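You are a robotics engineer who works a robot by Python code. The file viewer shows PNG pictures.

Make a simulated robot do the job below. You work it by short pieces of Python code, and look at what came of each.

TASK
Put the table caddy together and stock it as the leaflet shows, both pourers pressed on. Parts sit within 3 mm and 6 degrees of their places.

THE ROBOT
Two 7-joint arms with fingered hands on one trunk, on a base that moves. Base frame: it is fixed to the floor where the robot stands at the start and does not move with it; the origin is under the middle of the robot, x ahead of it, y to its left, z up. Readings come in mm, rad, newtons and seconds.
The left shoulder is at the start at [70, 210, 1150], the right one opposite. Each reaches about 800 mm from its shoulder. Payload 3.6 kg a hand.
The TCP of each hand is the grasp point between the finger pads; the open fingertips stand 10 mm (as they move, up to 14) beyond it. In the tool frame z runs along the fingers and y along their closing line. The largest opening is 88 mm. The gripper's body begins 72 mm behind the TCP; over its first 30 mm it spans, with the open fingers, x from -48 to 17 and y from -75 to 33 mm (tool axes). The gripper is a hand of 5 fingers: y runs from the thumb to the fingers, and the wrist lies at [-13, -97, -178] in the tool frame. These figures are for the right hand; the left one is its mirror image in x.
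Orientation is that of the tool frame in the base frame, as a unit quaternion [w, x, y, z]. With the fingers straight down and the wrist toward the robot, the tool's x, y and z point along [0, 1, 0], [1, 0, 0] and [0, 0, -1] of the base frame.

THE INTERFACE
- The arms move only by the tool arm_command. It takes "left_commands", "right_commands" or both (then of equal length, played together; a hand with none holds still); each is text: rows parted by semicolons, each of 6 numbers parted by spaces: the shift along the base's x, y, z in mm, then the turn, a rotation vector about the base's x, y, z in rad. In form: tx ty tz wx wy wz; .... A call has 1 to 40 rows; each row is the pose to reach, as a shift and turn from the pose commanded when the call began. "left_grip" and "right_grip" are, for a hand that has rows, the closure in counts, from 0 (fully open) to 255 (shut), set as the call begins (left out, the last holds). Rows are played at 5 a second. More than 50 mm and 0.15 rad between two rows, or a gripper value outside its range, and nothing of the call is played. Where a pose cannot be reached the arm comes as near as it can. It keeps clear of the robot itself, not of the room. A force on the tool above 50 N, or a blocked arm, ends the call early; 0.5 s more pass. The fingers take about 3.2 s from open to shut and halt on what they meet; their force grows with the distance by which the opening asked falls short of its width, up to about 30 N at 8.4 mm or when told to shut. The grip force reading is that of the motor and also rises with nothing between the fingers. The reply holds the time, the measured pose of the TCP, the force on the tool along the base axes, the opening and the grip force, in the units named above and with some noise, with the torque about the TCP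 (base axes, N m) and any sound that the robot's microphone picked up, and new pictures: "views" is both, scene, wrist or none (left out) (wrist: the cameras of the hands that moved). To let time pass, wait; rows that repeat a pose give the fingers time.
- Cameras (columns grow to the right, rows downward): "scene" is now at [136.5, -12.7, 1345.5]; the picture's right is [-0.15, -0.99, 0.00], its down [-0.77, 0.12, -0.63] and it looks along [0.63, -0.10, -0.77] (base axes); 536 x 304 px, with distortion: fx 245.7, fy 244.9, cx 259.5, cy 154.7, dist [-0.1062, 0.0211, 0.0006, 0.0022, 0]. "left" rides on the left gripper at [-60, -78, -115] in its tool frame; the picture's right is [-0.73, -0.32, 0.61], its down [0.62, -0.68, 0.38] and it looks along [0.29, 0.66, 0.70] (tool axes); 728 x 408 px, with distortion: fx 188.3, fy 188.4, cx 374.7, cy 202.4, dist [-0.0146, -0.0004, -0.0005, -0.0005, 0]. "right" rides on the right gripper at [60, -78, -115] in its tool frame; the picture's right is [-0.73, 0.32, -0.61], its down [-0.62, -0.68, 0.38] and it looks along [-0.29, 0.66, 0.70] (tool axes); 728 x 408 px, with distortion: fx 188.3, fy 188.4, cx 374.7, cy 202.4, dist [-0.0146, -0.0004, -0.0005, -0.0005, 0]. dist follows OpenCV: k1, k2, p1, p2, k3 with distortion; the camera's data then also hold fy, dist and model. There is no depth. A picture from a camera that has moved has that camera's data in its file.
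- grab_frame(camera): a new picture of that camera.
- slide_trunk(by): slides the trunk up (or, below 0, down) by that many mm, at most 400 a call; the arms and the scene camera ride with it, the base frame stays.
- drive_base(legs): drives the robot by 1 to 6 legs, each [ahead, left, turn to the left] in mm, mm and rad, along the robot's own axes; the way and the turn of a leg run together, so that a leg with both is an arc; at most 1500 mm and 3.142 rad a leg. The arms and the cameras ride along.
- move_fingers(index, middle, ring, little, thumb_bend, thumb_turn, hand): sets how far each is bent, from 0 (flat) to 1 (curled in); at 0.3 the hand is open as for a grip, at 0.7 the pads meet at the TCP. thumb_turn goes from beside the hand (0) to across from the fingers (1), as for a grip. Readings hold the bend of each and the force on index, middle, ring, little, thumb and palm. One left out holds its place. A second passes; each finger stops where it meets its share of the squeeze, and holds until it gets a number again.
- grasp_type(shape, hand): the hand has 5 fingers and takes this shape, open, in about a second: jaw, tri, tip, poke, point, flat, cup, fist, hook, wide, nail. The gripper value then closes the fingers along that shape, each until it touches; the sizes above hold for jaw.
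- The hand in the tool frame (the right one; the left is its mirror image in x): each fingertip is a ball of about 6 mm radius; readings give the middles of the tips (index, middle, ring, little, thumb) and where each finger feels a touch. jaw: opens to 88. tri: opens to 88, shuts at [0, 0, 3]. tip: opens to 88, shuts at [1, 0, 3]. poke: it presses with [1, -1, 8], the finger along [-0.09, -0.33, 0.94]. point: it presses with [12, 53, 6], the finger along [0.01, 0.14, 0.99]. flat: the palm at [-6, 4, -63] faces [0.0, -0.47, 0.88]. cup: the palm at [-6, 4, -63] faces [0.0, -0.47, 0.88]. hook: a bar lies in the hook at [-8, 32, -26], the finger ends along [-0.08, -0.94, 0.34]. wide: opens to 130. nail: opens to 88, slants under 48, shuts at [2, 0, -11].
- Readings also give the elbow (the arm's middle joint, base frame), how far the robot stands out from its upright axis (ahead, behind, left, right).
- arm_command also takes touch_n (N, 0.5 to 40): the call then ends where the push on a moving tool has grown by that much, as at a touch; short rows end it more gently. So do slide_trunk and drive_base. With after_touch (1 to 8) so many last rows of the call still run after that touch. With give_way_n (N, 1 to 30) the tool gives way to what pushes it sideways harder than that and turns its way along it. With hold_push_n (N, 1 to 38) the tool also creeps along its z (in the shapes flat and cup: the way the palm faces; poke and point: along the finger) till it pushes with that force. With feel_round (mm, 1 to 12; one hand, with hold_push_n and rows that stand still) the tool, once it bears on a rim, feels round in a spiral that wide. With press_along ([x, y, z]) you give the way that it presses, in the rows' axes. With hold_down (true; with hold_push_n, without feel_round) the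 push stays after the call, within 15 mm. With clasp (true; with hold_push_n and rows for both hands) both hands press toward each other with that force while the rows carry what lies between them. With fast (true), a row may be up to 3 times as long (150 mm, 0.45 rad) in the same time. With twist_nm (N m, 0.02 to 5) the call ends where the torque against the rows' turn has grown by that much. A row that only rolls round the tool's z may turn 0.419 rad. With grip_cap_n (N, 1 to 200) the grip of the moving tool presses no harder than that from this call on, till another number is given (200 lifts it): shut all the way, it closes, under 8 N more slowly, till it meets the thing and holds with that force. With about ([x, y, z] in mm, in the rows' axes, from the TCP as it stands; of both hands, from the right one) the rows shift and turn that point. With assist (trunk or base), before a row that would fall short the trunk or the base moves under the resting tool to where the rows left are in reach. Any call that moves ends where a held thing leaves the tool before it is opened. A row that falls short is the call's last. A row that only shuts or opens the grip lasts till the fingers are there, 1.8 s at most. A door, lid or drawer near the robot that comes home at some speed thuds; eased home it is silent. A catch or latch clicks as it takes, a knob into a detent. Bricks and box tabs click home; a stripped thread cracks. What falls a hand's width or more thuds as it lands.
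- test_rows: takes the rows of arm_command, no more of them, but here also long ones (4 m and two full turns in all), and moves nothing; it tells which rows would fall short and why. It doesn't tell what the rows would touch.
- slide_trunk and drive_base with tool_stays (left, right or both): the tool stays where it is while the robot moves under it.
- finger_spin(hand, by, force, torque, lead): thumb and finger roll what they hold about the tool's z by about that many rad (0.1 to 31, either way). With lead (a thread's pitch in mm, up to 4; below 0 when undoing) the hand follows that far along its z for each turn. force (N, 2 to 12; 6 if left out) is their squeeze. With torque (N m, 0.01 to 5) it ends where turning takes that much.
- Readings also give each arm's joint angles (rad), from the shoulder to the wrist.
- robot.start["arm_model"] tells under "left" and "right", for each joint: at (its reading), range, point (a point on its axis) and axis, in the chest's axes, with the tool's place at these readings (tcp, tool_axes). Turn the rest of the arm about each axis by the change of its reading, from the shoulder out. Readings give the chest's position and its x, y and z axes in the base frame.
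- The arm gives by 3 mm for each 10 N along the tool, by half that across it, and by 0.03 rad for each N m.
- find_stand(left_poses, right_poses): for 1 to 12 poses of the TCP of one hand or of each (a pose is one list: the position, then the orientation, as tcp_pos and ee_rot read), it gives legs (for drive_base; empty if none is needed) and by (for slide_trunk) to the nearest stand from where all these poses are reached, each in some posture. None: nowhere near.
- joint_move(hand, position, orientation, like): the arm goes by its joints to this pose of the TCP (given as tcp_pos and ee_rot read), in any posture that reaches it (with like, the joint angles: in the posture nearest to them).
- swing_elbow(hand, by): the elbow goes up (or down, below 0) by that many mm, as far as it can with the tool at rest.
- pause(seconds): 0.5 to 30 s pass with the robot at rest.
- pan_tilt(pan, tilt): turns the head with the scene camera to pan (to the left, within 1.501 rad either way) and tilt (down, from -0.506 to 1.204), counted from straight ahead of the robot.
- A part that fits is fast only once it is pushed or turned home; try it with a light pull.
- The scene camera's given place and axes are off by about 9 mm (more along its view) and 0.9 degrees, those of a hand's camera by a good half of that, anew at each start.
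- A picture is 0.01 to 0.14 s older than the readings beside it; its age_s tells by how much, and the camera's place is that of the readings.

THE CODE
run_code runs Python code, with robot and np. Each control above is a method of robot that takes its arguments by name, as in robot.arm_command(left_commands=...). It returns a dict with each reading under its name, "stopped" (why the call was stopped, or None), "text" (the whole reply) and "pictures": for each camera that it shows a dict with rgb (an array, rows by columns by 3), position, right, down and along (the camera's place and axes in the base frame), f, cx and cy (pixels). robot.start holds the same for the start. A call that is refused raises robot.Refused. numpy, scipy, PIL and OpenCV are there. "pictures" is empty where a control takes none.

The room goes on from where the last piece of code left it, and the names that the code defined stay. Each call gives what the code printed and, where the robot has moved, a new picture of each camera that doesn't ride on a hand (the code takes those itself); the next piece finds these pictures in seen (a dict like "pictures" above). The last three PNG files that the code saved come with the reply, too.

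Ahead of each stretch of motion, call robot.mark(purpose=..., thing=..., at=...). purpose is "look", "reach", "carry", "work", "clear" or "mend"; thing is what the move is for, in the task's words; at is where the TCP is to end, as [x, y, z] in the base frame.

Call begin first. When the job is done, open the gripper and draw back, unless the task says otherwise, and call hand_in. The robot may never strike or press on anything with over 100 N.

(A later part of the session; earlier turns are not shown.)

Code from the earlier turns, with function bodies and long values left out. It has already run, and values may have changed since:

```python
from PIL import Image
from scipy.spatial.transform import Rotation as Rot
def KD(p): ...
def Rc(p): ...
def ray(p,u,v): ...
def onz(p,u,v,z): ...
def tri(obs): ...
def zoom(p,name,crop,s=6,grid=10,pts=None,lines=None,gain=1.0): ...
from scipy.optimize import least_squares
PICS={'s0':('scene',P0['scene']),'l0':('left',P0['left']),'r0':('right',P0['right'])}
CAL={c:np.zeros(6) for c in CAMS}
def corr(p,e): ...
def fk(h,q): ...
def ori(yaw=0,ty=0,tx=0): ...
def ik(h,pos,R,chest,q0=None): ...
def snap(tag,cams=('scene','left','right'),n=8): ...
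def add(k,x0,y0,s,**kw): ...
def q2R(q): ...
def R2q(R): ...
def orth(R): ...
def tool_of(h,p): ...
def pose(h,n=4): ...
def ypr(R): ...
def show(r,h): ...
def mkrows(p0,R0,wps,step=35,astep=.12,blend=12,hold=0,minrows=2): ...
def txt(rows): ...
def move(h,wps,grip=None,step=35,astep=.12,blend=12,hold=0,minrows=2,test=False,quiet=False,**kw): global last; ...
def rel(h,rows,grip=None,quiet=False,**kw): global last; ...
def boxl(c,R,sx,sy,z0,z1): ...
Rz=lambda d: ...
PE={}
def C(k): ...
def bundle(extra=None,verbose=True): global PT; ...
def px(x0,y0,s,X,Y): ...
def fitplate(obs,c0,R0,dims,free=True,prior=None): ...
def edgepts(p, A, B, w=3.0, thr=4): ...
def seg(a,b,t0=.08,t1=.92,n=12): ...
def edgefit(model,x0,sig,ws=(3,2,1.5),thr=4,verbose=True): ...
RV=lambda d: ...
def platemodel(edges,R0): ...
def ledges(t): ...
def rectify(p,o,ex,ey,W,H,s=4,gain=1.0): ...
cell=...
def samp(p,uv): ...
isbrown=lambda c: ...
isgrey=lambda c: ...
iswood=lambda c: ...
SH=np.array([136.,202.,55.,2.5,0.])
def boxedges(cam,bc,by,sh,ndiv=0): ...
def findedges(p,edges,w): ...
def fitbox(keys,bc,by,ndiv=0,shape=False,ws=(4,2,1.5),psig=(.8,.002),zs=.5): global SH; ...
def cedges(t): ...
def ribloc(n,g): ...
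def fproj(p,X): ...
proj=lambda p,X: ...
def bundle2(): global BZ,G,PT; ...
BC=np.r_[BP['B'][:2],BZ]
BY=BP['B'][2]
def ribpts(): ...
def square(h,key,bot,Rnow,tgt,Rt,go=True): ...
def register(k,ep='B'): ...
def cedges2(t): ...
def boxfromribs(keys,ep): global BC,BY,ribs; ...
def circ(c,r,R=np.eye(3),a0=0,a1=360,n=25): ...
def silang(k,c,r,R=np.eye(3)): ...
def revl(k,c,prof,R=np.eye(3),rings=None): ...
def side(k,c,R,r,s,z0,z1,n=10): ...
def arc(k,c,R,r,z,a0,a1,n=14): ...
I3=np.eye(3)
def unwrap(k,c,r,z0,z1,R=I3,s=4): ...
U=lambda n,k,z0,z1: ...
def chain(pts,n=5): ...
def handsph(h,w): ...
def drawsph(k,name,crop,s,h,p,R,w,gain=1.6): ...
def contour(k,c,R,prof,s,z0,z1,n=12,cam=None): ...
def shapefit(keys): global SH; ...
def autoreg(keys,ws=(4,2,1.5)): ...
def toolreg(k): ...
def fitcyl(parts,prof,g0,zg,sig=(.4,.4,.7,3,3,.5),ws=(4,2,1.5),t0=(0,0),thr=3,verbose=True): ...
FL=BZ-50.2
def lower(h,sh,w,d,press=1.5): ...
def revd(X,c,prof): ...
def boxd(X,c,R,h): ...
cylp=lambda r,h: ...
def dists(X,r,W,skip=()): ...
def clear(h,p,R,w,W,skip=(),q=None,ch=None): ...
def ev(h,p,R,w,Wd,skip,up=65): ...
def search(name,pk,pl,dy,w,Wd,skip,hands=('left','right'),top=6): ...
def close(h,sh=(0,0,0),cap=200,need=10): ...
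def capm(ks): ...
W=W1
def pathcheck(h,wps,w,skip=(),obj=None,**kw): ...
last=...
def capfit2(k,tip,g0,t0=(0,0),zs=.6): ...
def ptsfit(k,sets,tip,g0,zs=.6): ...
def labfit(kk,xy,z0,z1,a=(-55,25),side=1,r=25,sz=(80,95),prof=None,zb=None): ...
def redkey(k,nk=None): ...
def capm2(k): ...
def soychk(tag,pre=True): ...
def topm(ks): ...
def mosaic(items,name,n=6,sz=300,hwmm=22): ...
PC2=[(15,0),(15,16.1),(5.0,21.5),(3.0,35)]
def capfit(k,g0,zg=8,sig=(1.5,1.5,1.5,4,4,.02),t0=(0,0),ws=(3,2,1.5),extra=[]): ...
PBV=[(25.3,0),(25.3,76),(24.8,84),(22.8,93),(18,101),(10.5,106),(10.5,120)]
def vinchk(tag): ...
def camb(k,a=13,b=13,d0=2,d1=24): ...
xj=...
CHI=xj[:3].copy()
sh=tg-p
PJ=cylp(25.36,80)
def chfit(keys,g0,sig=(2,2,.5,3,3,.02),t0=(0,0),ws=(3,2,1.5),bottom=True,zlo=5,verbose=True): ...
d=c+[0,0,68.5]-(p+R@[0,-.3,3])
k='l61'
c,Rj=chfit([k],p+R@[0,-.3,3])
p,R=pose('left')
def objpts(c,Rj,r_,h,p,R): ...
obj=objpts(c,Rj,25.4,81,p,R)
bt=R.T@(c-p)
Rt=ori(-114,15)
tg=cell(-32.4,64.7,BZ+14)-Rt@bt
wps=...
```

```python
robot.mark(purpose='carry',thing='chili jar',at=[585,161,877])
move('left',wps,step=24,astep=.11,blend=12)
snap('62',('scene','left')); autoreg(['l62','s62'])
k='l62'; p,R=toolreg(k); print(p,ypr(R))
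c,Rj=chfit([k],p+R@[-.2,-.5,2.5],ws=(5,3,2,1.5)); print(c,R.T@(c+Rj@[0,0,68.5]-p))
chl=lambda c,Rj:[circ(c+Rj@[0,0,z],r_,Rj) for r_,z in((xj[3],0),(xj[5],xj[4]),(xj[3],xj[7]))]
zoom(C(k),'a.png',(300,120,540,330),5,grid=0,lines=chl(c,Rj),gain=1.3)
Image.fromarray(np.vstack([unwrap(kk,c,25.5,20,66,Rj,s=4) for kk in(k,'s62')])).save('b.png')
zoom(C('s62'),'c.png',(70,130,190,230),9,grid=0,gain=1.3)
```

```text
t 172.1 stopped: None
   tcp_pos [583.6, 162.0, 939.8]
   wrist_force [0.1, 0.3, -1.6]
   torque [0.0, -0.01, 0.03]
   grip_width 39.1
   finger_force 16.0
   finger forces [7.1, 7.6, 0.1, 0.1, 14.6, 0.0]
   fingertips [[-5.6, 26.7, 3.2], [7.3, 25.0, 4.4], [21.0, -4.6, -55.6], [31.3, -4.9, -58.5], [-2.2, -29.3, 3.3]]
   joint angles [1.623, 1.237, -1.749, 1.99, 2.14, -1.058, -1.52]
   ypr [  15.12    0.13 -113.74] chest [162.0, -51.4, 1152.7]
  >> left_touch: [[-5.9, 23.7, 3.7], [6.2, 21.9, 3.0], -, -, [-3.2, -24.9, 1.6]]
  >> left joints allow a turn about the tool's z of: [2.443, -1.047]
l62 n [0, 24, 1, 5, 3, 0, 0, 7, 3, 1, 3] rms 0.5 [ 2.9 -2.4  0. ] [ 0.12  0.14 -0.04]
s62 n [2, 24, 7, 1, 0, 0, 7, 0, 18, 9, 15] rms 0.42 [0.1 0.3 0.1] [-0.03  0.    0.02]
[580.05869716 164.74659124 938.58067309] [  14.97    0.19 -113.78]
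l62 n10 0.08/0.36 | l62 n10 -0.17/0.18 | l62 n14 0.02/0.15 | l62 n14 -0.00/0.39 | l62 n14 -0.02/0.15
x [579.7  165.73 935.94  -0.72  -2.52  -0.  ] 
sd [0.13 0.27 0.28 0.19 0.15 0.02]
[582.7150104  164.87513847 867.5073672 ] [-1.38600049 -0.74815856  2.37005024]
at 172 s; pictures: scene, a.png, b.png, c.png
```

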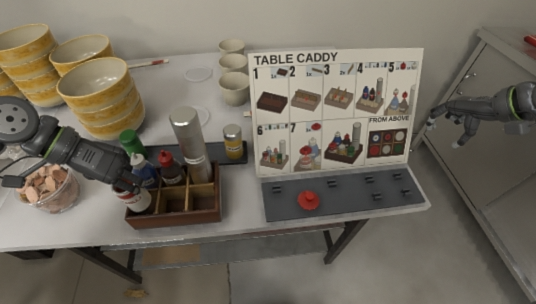

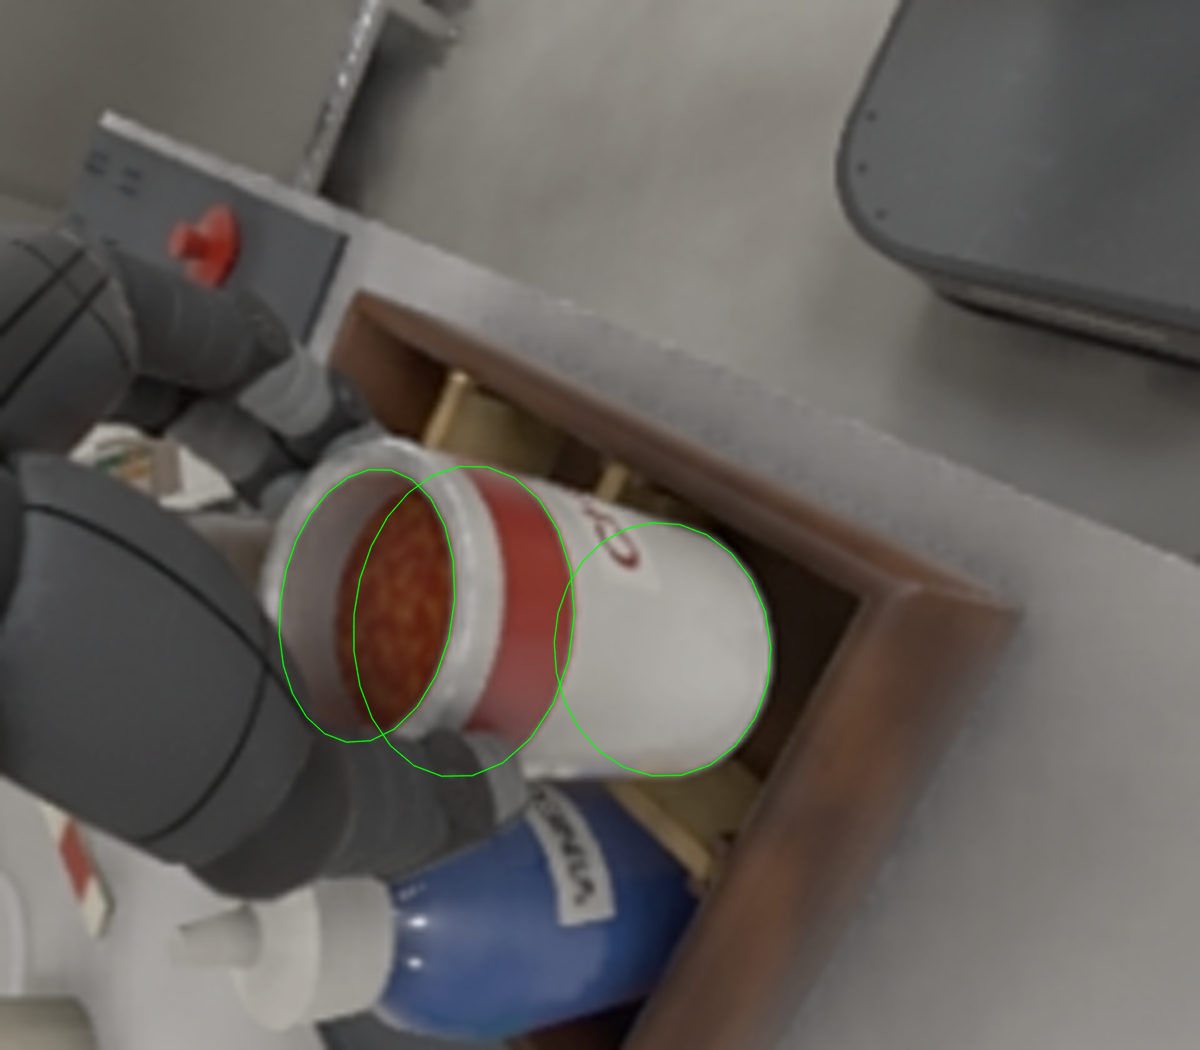

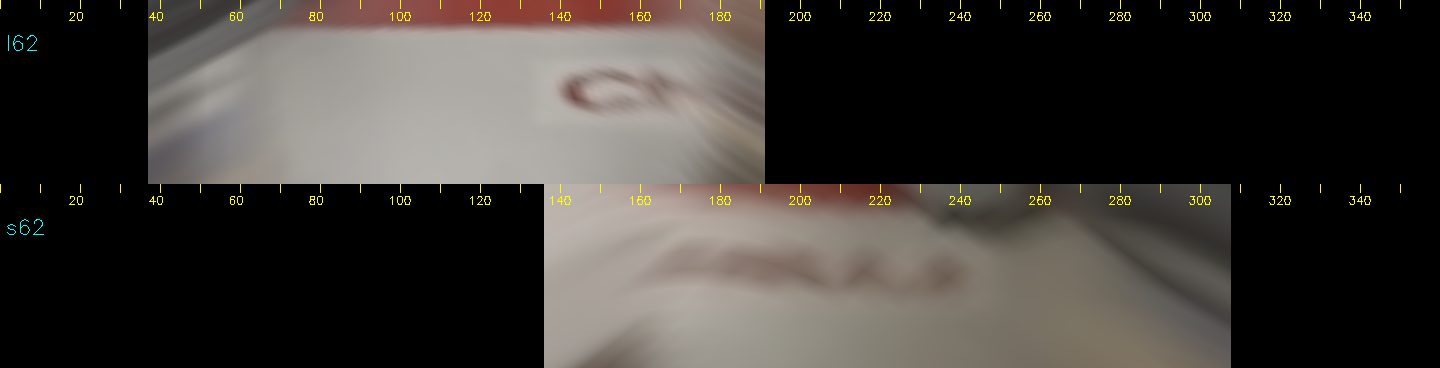

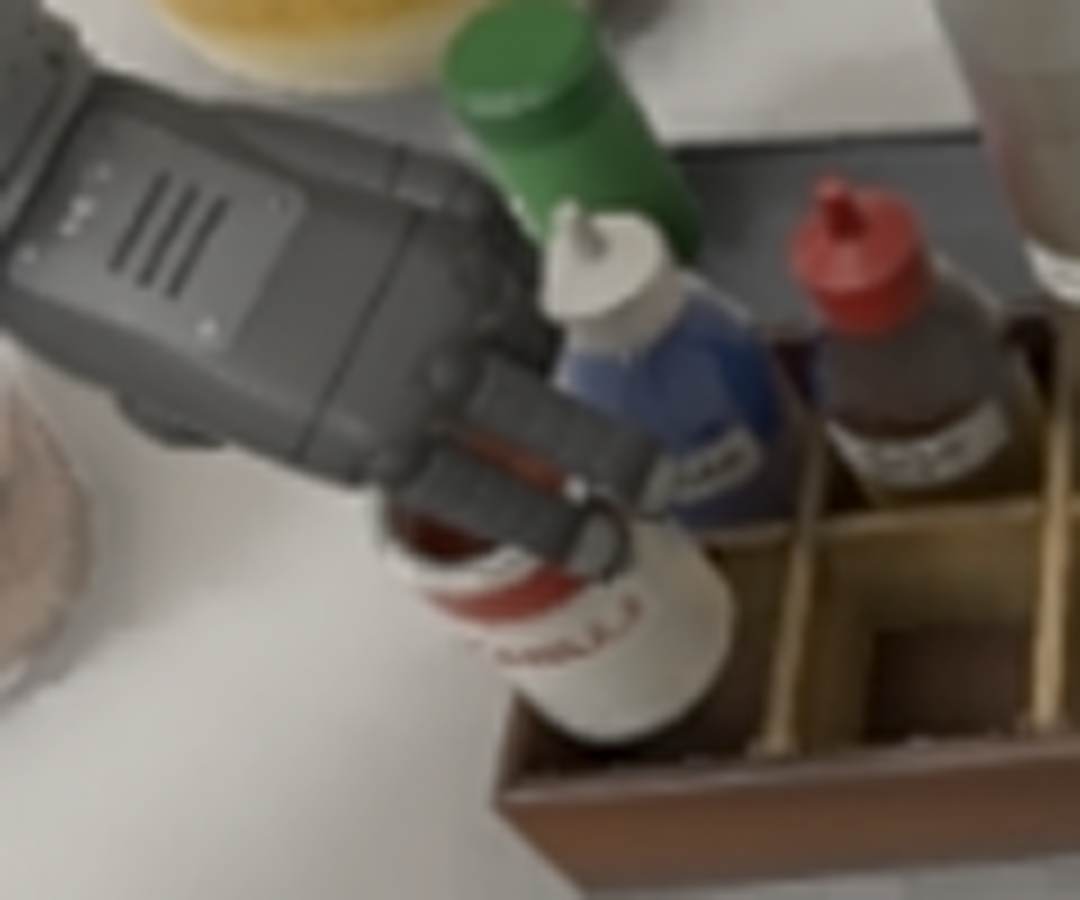

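```python
M=boxedges(C(k)['position'],BC,BY,SH,3)
zoom(C(k),'a.png',(300,120,560,400),4,grid=0,lines=[m[1] for m in M]+revl(k,[649.9,159.2,914.4],PC2),gain=1.3)
zoom(C('s62'),'c.png',(100,140,190,230),10,grid=0,gain=1.3,lines=chl(c,Rj))
xw=edgefit(lambda x:[arc(k,x[:3],I3,15.1,0,-80,60),arc(k,x[:3],I3,15.1,16.2,-80,60),arc(k,x[:3],I3,15.1,16.2,215,270,8)],[649.9,159.2,914.4],[3,3,.05],ws=(3,2,1.5),thr=2)
cs_,_=fitcyl([('s62','side',5,50),('s62','arc',25.36,0,-80,80)],PJ,c,0,sig=(4,4,.3,.02,.02,.02),t0=(-.72,-2.52),ws=(2,1.5,1.5))
```

```text
l62 n11 -0.08/0.47 | l62 n10 0.03/0.40 | l62 n8 -0.03/0.20
x [649.33 159.72 914.4 ] 
sd [0.16 0.13 0.05]
s62 n9 0.15/0.45 | s62 n9 -0.44/0.47 | s62 n14 0.03/0.14
x [584.55 164.11 867.45  -0.72  -2.52  -0.  ] 
sd [0.37 0.33 0.31 0.02 0.02 0.02]
at 172 s; pictures: a.png, c.png
```

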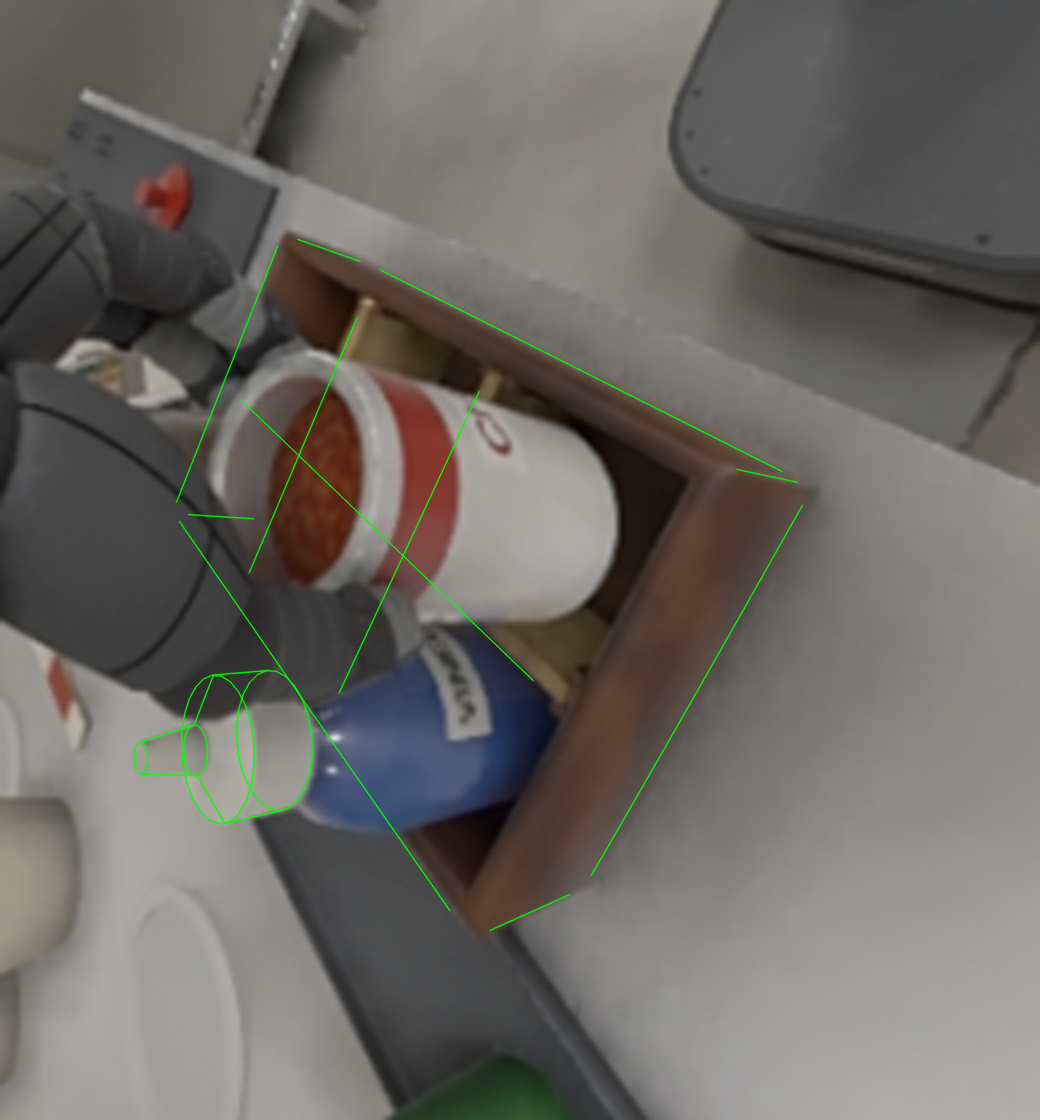

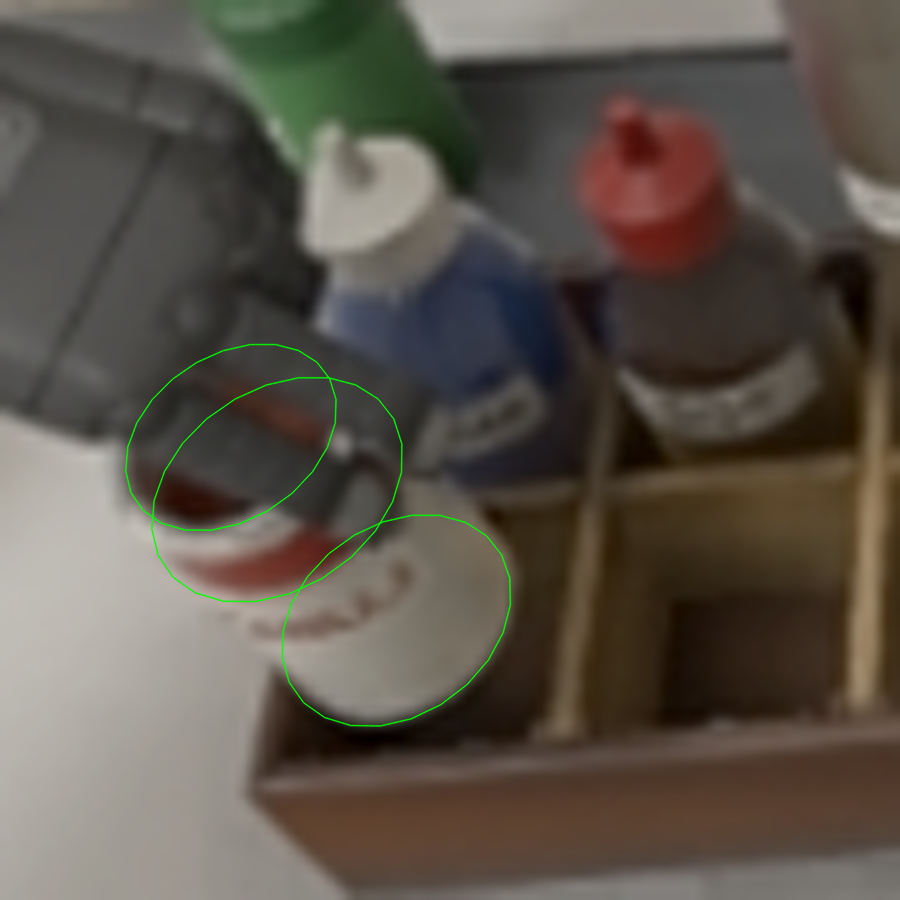

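```python
def square2(h,key,bot,Rnow,tgt,dyaw,off=(0,0,0),go=True):
    p,R=toolreg(key); dRot=Rot.from_euler('z',dyaw,degrees=True).as_matrix()@Rnow.T
    sh=tgt+dRot@(p-bot)-p-np.array(off); w=Rot.from_matrix(dRot).as_rotvec(); print('shift',sh.round(2),np.degrees(w).round(2)); return sh,w
CT=cell(-32.4,64.7,FL)
sh,w=square2('left',k,c,RV([-.7,-2.3,0]),np.array([*CT[:2],BZ+3]),-10,off=(.8,-.5,0))
print(ev('left',np.array([*CT[:2],877]),Rot.from_rotvec(w).as_matrix()@R,58,W,('chili',)))
rel('left',[np.r_[sh*[t,t,t*t],w*t] for t in(.35,.75,1)],quiet=True); print(last['stopped'],last['left_wrist_force'])
def chchk(tag,bottom=True,zlo=5,zfix=None):
    global c,Rj,p,R,k
    snap(tag,('scene','left')); k='l'+tag; autoreg([k,'s'+tag]); p,R=toolreg(k); print(p,ypr(R))
    g=p+R@[-1,-.7,2.4]
    if zfix: g[2]=zfix
    c,Rj=chfit([k],g,ws=(5,3,2,1.5),bottom=bottom,zlo=zlo); print(c,R.T@(c+Rj@[0,0,68.5]-p))
    print('pourer',edgefit(lambda x:[arc(k,x[:3],I3,15.1,0,-80,60),arc(k,x[:3],I3,15.1,16.2,-80,60),arc(k,x[:3],I3,15.1,16.2,215,270,8)],[649.9,159.2,914.4],[3,3,.05],ws=(3,2,1.5),thr=2,verbose=False))
    zoom(C(k),'a.png',(300,120,540,330),5,grid=0,lines=chl(c,Rj),gain=1.3)
    Image.fromarray(np.vstack([unwrap(kk,c,25.5,20,66,Rj,s=4) for kk in(k,'s'+tag)])).save('b.png')
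    zoom(C('s'+tag),'c.png',(100,140,190,230),9,grid=0,gain=1.3,lines=chl(c,Rj))
chchk('63')
tl=np.degrees(Rot.from_matrix(Rj).as_rotvec())[:2]
cs_,_=fitcyl([('s63','side',5,50),('s63','arc',25.36,0,-80,80)],PJ,c,0,sig=(4,4,.3,.02,.02,.02),t0=tl,ws=(2,1.5,1.5))
```

```text
shift [ 4.89 -3.87 -8.81] [  0.9    2.23 -10.  ]
((np.float64(10.3), 'box'), np.float64(0.2))
None [-0.1, -1.0, -2.1]
l63 n [0, 22, 2, 3, 5, 0, 7, 0, 2, 1, 1] rms 0.54 [ 1.7 -1.4  0.4] [ 0.01  0.02 -0.24]
s63 n [2, 24, 7, 1, 0, 0, 7, 0, 17, 4, 15] rms 0.42 [0.1 0.3 0.1] [-0.03 -0.    0.02]
[586.74902329 158.78358382 930.16496667] [  12.34   -0.48 -123.62]
l63 n10 0.13/0.38 | l63 n10 -0.08/0.21 | l63 n14 0.02/0.13 | l63 n14 0.01/0.39 | l63 n14 -0.02/0.10
x [587.63 159.57 927.71  -0.21  -0.68  -0.  ] 
sd [0.11 0.27 0.28 0.18 0.15 0.02]
[588.44042194 159.32234905 859.21742122] [-0.23390353 -1.16166061  2.44989245]
pourer [650.37656184 159.32608888 914.39691654]
s63 n10 0.01/0.32 | s63 n9 0.13/0.63 | s63 n14 -0.02/0.13
x [589.3  160.02 859.23  -0.21  -0.68   0.  ] 
sd [0.36 0.31 0.3  0.02 0.02 0.02]
at 173 s; pictures: scene, a.png, b.png, c.png
```

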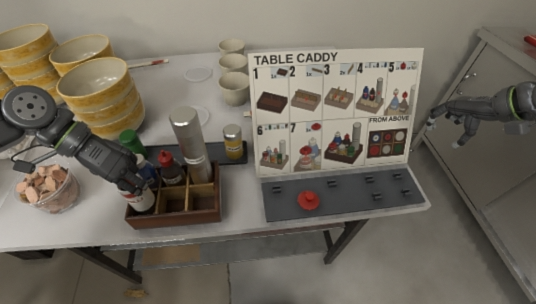

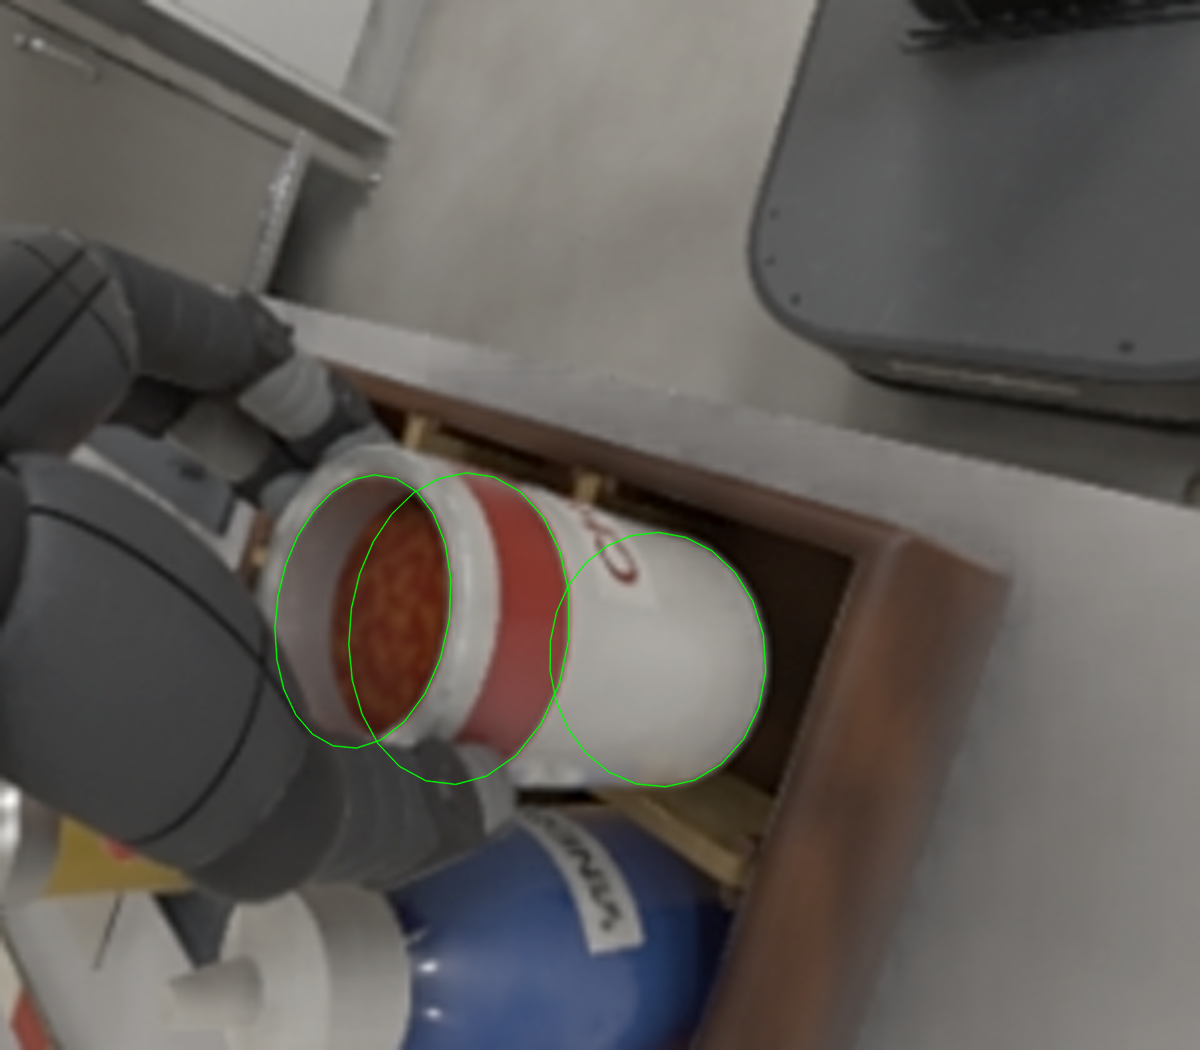

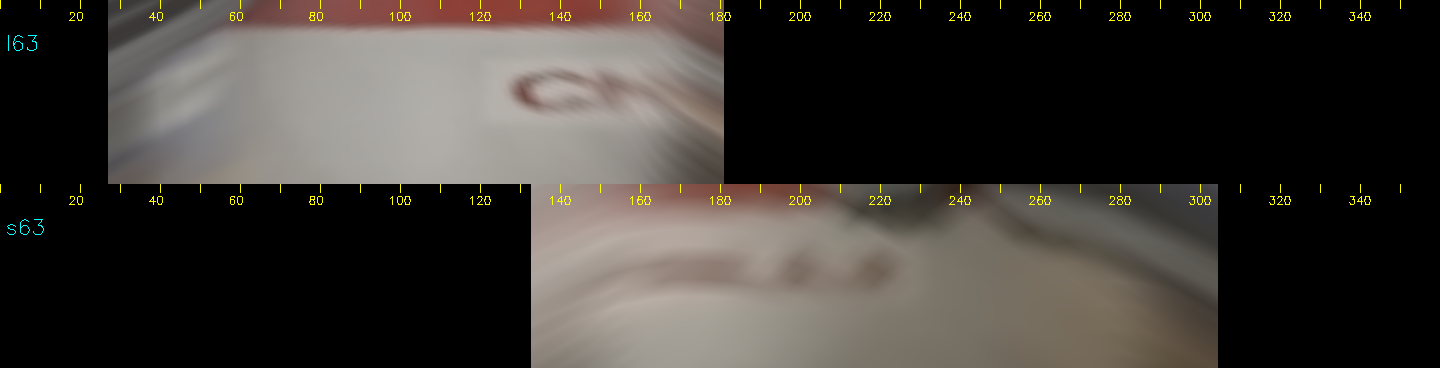

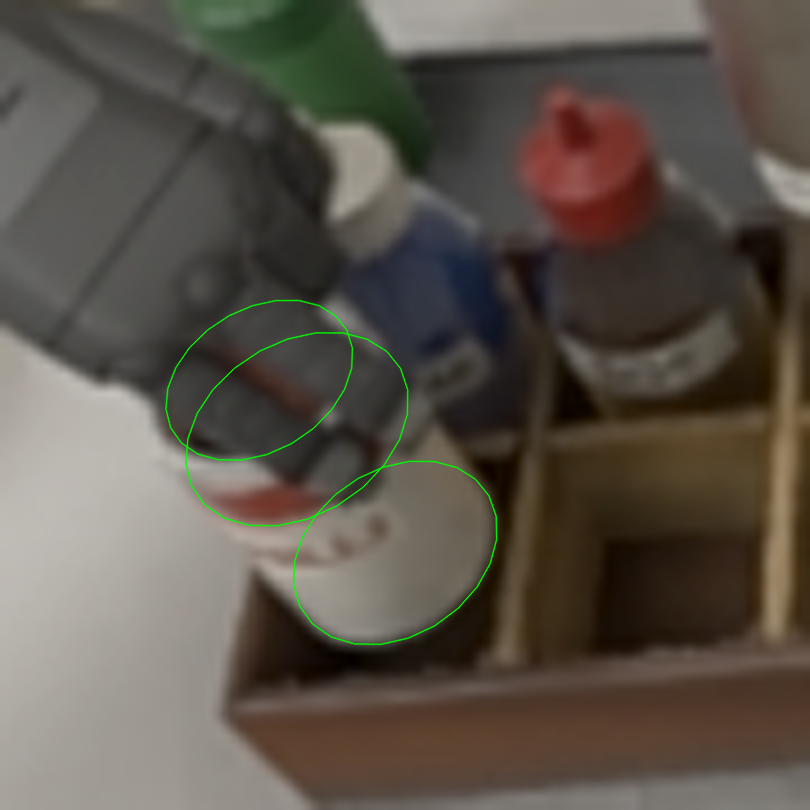

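```python
sh,w=square2('left',k,c,Rj,np.array([*CT[:2],FL+2.5]),1.5,off=(.1,.3,0))
d=-sh[2]
rel('left',[[sh[0]*t,sh[1]*t,-z,*(w*t)] for t,z in((.7,1),(1,5),(1,.3*d),(1,.55*d),(1,.78*d),(1,.93*d),(1,d))],quiet=True); print(last['stopped'],last['left_wrist_force'],last['left_finger forces'])
chchk('64',bottom=False,zlo=22)
```

```text
shift [ -1.95   1.5  -51.25] [0.2  0.68 1.5 ]
None [1.1, -0.9, -0.9] [6.9, 8.2, 0.0, 0.0, 14.7, 0.1]
l64 n [0, 15, 4, 0, 4, 0, 7, 0, 3, 0, 0] rms 0.69 [ 1.1 -1.9 -0.2] [-0.01  0.01 -0.43]
s64 n [2, 24, 7, 1, 0, 0, 7, 0, 16, 1, 15] rms 0.43 [0.1 0.2 0. ] [-0.03 -0.01  0.04]
[584.51778705 158.27796946 881.76559498] [  11.86   -0.79 -122.08]
l64 n10 -0.03/0.33 | l64 n10 -0.06/0.13 | l64 n14 0.02/0.11 | l64 n14 0.01/0.38
x [585.5  158.85 879.25  -0.41  -0.4   -0.  ] 
sd [0.11 0.28 0.28 0.33 0.24 0.02]
[585.98138027 158.3613703  810.75523173] [ 0.00578326 -1.04440078  2.55538309]
pourer [653.27939112 156.61390355 914.44766402]
at 175 s; pictures: scene, a.png, b.png, c.png
```

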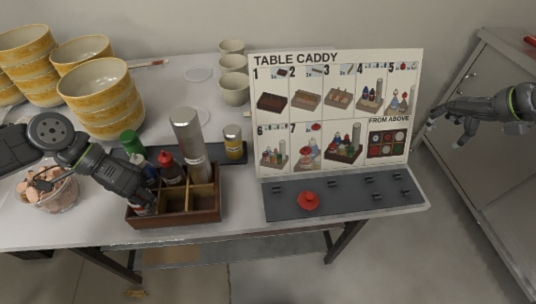

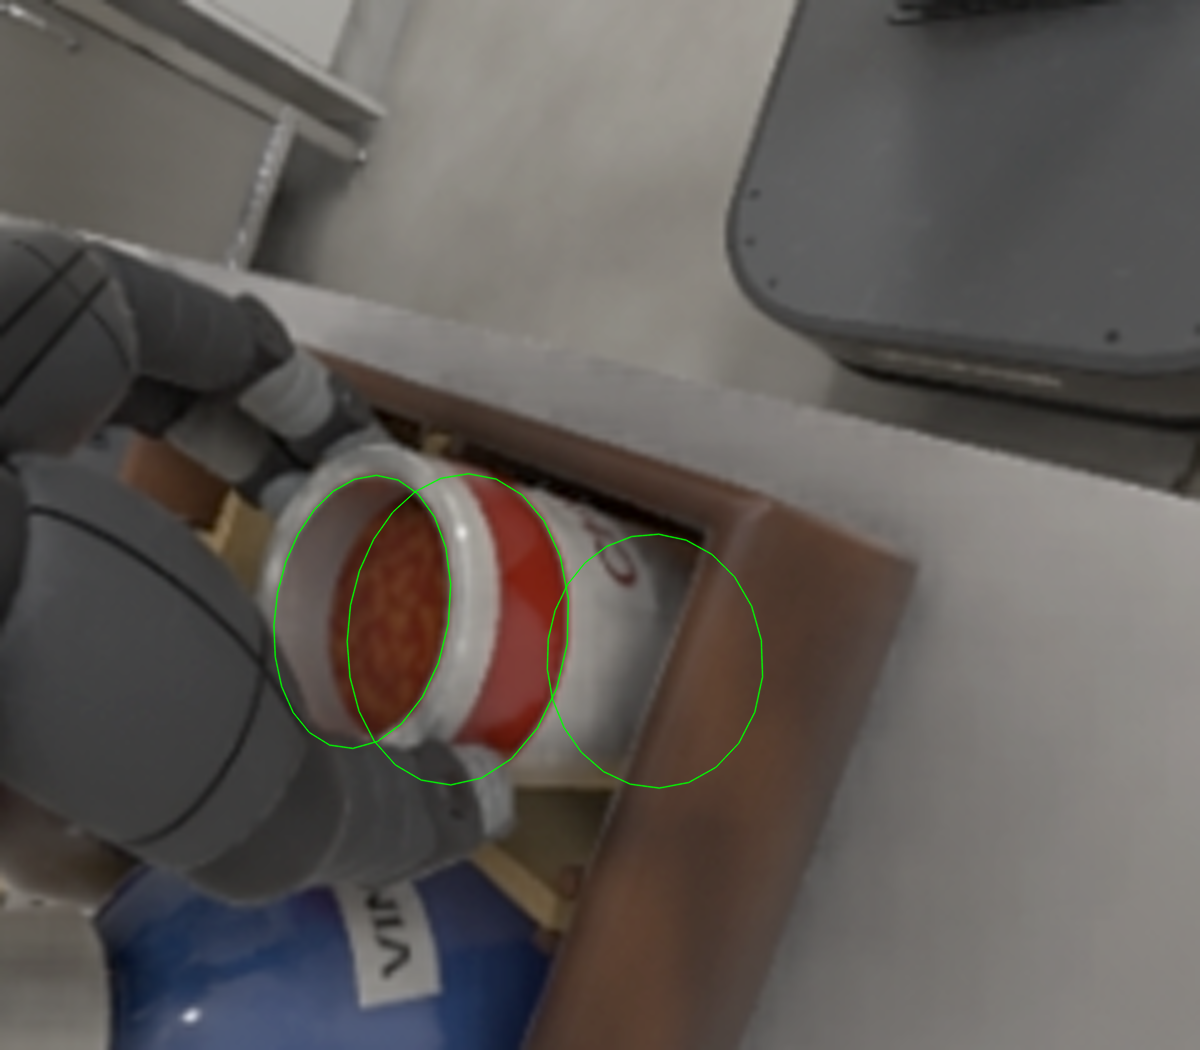

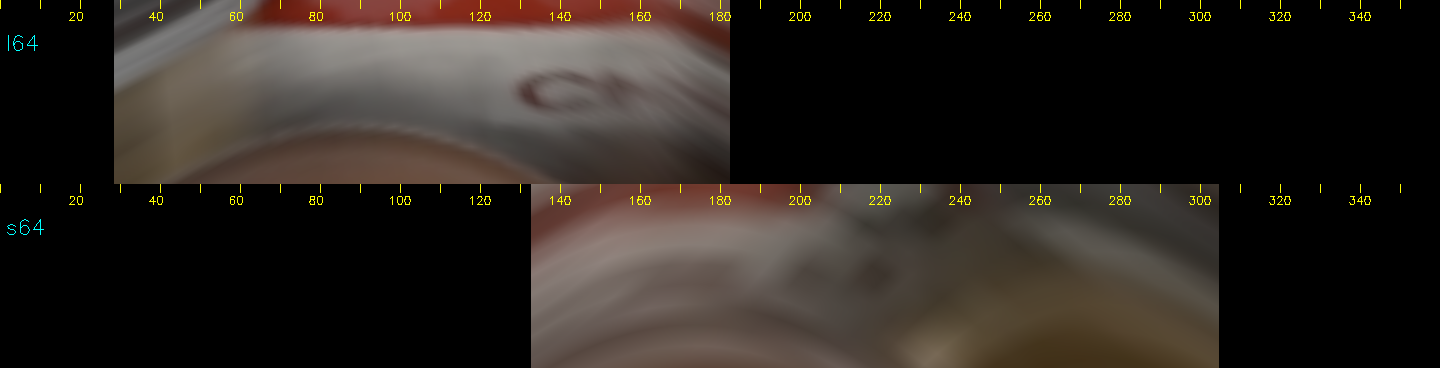

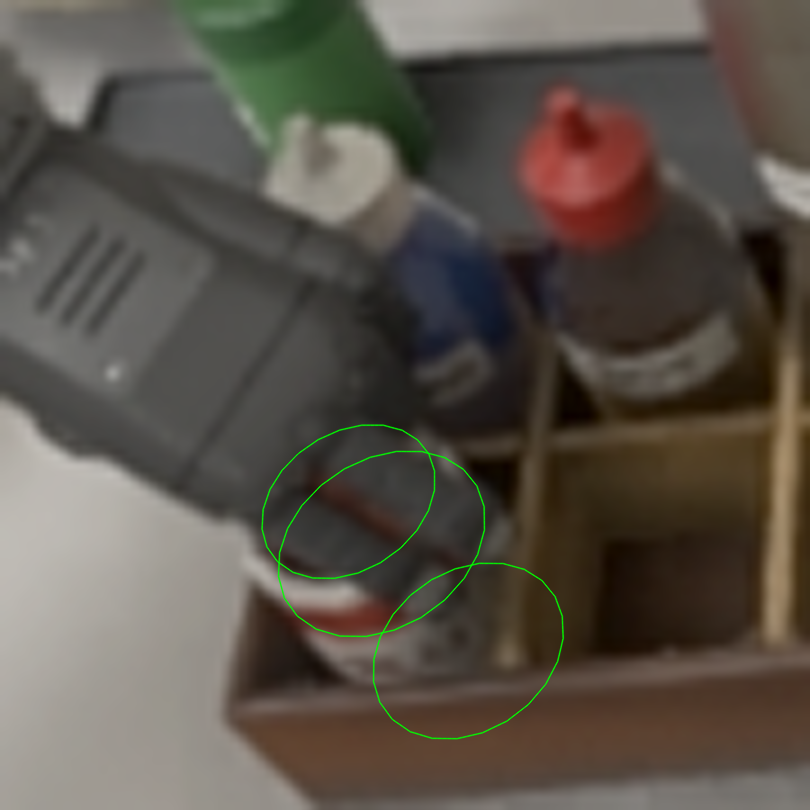

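```python
print(SH)
def reg2(k,extra=lambda cam:[],ws=(4,2,1.5),thr=2,e0=None,show_=None,sp=(1.5,1.5,1.5,.003,.003,.003)):
    base=corr(PICS[k][1],CAL[PICS[k][0]]); e=PE.get(k,np.zeros(6)).copy() if e0 is None else np.array(e0,float); sp=np.array(sp)
    for w_ in ws:
        cam=corr(base,e); M=extra(cam['position']); E=[edgepts(cam,A,B,w_,thr) for A,B in M]
        A=np.array([m[0][i] for m,q in zip(M,E) for i,_,_ in q]); Q=np.array([a for q in E for _,a,_ in q]); N=np.array([a for q in E for _,_,a in q])
        s=least_squares(lambda e:np.r_[((proj(corr(base,e),A)-Q)*N).sum(1)/.6,e/sp],e,loss='cauchy',x_scale=sp); e=s.x
    PE[k]=e; i=0;o=[]
    for q in E: o.append('n%d %.2f/%.2f'%(len(q),np.median(s.fun[i:i+len(q)])*.6 if q else 0,np.std(s.fun[i:i+len(q)])*.6 if q else 0)); i+=len(q)
    print(k,' | '.join(o),e[:3].round(1),np.degrees(e[3:]).round(2)); return M
def leftfeat(k):
    def f(cam):
        B_=boxedges(cam,BC,BY,SH,3); o=[(B_[1][1],B_[1][2]),(B_[2][1],B_[2][2]),(B_[4][1],B_[4][2]),(B_[6][1],B_[6][2]),(B_[8][1][-4:],B_[8][2][-4:]),(B_[0][1][-3:],B_[0][2][-3:])]
        X=np.array([649.9,159.2,914.4]); o+=[arc(k,X,I3,15.1,0,-80,30)[1],arc(k,X,I3,15.1,16.2,-80,30)[1],contour(k,X,I3,np.array(PC2),-1,1,15,6,cam)[1],contour(k,np.array([649.9,159.2,FL]),I3,np.array(PBV),-1,52,80,8,cam)[1]]
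        return o
    return f
for kk in('l62','l63','l64'):
    M=reg2(kk,leftfeat(kk),e0=[2,-1.8,.3,0,0,0] if kk=='l64' else None); print(toolreg(kk)[0],tool_of('left',PICS[kk][1])[0])
zoom(C(k),'a.png',(260,140,540,408),4,grid=0,lines=[m[0] for m in M],gain=1.3)
p,R=toolreg(k); c,Rj=chfit([k],p+R@[0,-1,2.5],bottom=False,zlo=22); print(c)
```

```text
[139.01149602 203.35763315  54.31095856   1.03003484   0.39187361]
l62 n23 -0.30/0.23 | n24 0.19/0.41 | n7 1.05/0.39 | n7 0.08/0.11 | n4 0.40/0.11 | n3 0.73/0.06 | n13 0.04/0.15 | n13 0.20/0.33 | n6 0.31/0.23 | n8 -0.92/0.15 [ 6.7 -2.8 -3.1] [ 0.43 -1.31  0.09]
[578.4957414  166.63914208 940.57071775] [583.71676127 164.0124572  940.61098239]
l63 n24 0.07/0.29 | n24 0.09/0.22 | n7 0.36/0.34 | n5 -1.22/0.51 | n4 -0.53/0.07 | n3 -0.05/0.13 | n14 0.02/0.13 | n14 0.03/0.48 | n6 0.27/0.10 | n8 -0.38/0.06 [ 6.4 -4.7 -0.2] [-0.64 -1.27  0.63]
[584.95191589 159.76192534 930.44804095] [588.70963705 158.29253738 931.47256782]
l64 n21 -0.05/0.57 | n24 0.12/0.13 | n7 0.71/0.43 | n5 -1.26/0.66 | n4 -0.70/0.55 | n3 0.09/0.19 | n14 -0.17/0.17 | n14 0.21/0.48 | n6 0.31/0.43 | n8 -0.63/0.25 [ 5.8 -2.5  1.2] [-0.31 -1.08  0.17]
[584.16242909 158.29617724 879.81106979] [586.69077857 157.75512709 882.16043255]
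l64 n10 -0.02/0.33 | l64 n10 -0.07/0.13 | l64 n14 0.02/0.11 | l64 n14 0.02/0.38
x [585.23 158.82 877.34  -1.34  -1.25  -0.  ] 
sd [0.11 0.29 0.28 0.33 0.25 0.02]
[586.73145597 157.21199892 808.87673641]
at 175 s; pictures: a.png
```

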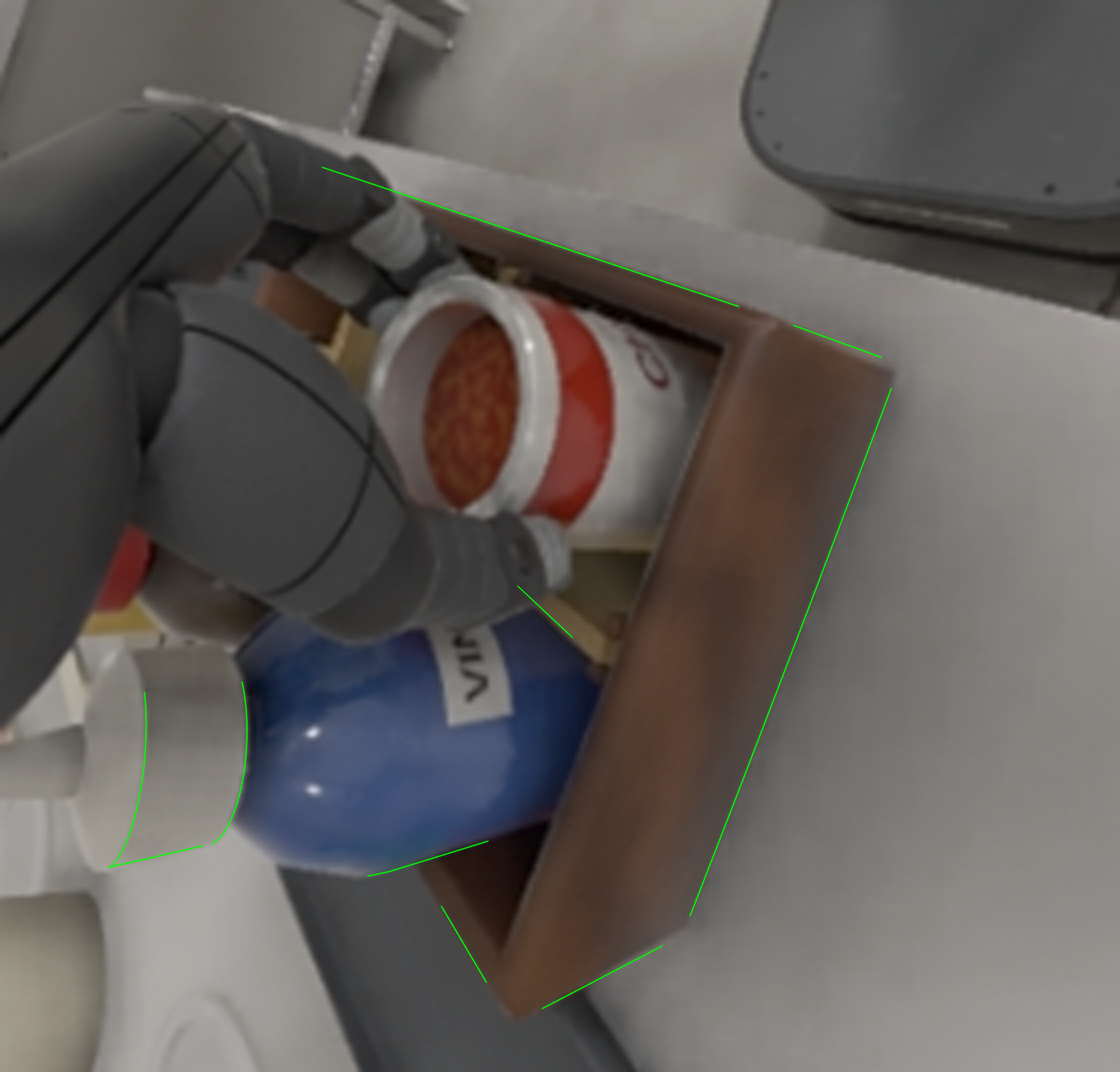

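```python
def bseg(a,b,n): return seg(cell(a[0],a[1],a[2]),cell(b[0],b[1],b[2]),0,1,n)
def leftfeat(k):
    def f(cam):
        B_=boxedges(cam,BC,BY,SH,3); o=[(B_[1][1][8:],B_[1][2][8:]),bseg((-55,94.85,BZ+.1),(55,94.85,BZ+.1),20),(B_[4][1],B_[4][2]),(B_[6][1],B_[6][2]),(B_[8][1][-4:],B_[8][2][-4:]),(B_[0][1][-3:],B_[0][2][-3:])]
        X=np.array([649.9,159.2,914.4]); o+=[arc(k,X,I3,15.0,0,-80,30,6)[1],arc(k,X,I3,15.0,16.2,-80,30,4)[1],contour(k,X,I3,np.array(PC2),-1,1,15,4,cam)[1]]
        return o
    return f
for kk in('l62','l63','l64'):
    M=reg2(kk,leftfeat(kk),e0=[2,-1.8,.3,0,0,0],sp=(1.5,1.5,1.5,.0007,.0007,.0007),ws=(3,2,1.5)); p,R=toolreg(kk)
    c,Rj=chfit([kk],p+R@[0,-1,2.5],bottom=kk!='l64',zlo=22 if kk=='l64' else 5,ws=(5,3,2,1.5),verbose=False); print(p.round(1),'jar',c.round(1),(c+Rj@[0,0,60]).round(1))
    sk='s'+kk[1:]
    print('   scene',edgefit(lambda x:[arc(sk,x[:3],I3,25.36,-1.1,-75,-10,10),contour(sk,x[:3]-[0,0,60],I3,np.array(PJ),-1,25,55,8,C(sk)['position'])],c+Rj@[0,0,60],[3,3,.02],ws=(1.5,1.5),verbose=False).round(1))
zoom(C(k),'a.png',(260,140,540,408),4,grid=0,lines=[m[0] for m in M],gain=1.3)
```

```text
l62 n16 -0.11/0.33 | n19 0.05/0.30 | n7 -0.08/0.16 | n7 -0.31/0.11 | n4 0.44/0.09 | n3 1.01/0.03 | n6 0.30/0.51 | n4 0.45/0.11 | n4 -0.24/0.18 [ 2.5 -3.7 -0.9] [ 0.01 -0.01 -0.01]
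[579.3 164.8 940. ] jar [582.1 164.8 868.9] [579.3 165.7 928.8]
   scene [580.5 161.7 928.8]
l63 n16 0.30/0.11 | n19 -0.09/0.14 | n7 0.16/0.23 | n7 -1.15/0.36 | n4 -0.25/0.06 | n3 1.21/0.05 | n6 -0.18/0.08 | n4 -0.02/0.19 | n4 0.38/0.11 [ 2.2 -1.7  0.6] [-0.01  0.01  0.  ]
[586.5 158.8 929.9] jar [588.4 159.3 859. ] [587.5 159.6 918.9]
   scene [588.3 158.4 918.9]
l64 n16 0.13/0.10 | n20 -0.04/0.59 | n7 0.13/0.29 | n6 -1.28/0.54 | n2 -0.80/0.05 | n3 0.56/0.07 | n6 -0.08/0.19 | n4 0.31/0.37 | n4 -0.01/0.38 [ 3.  -1.4  0.9] [-0.01  0.   -0.01]
[584.5 158.5 879.8] jar [586.4 158.6 808.8] [585.6 159.  868.8]
   scene [586.2 161.4 868.8]
at 175 s; pictures: a.png
```

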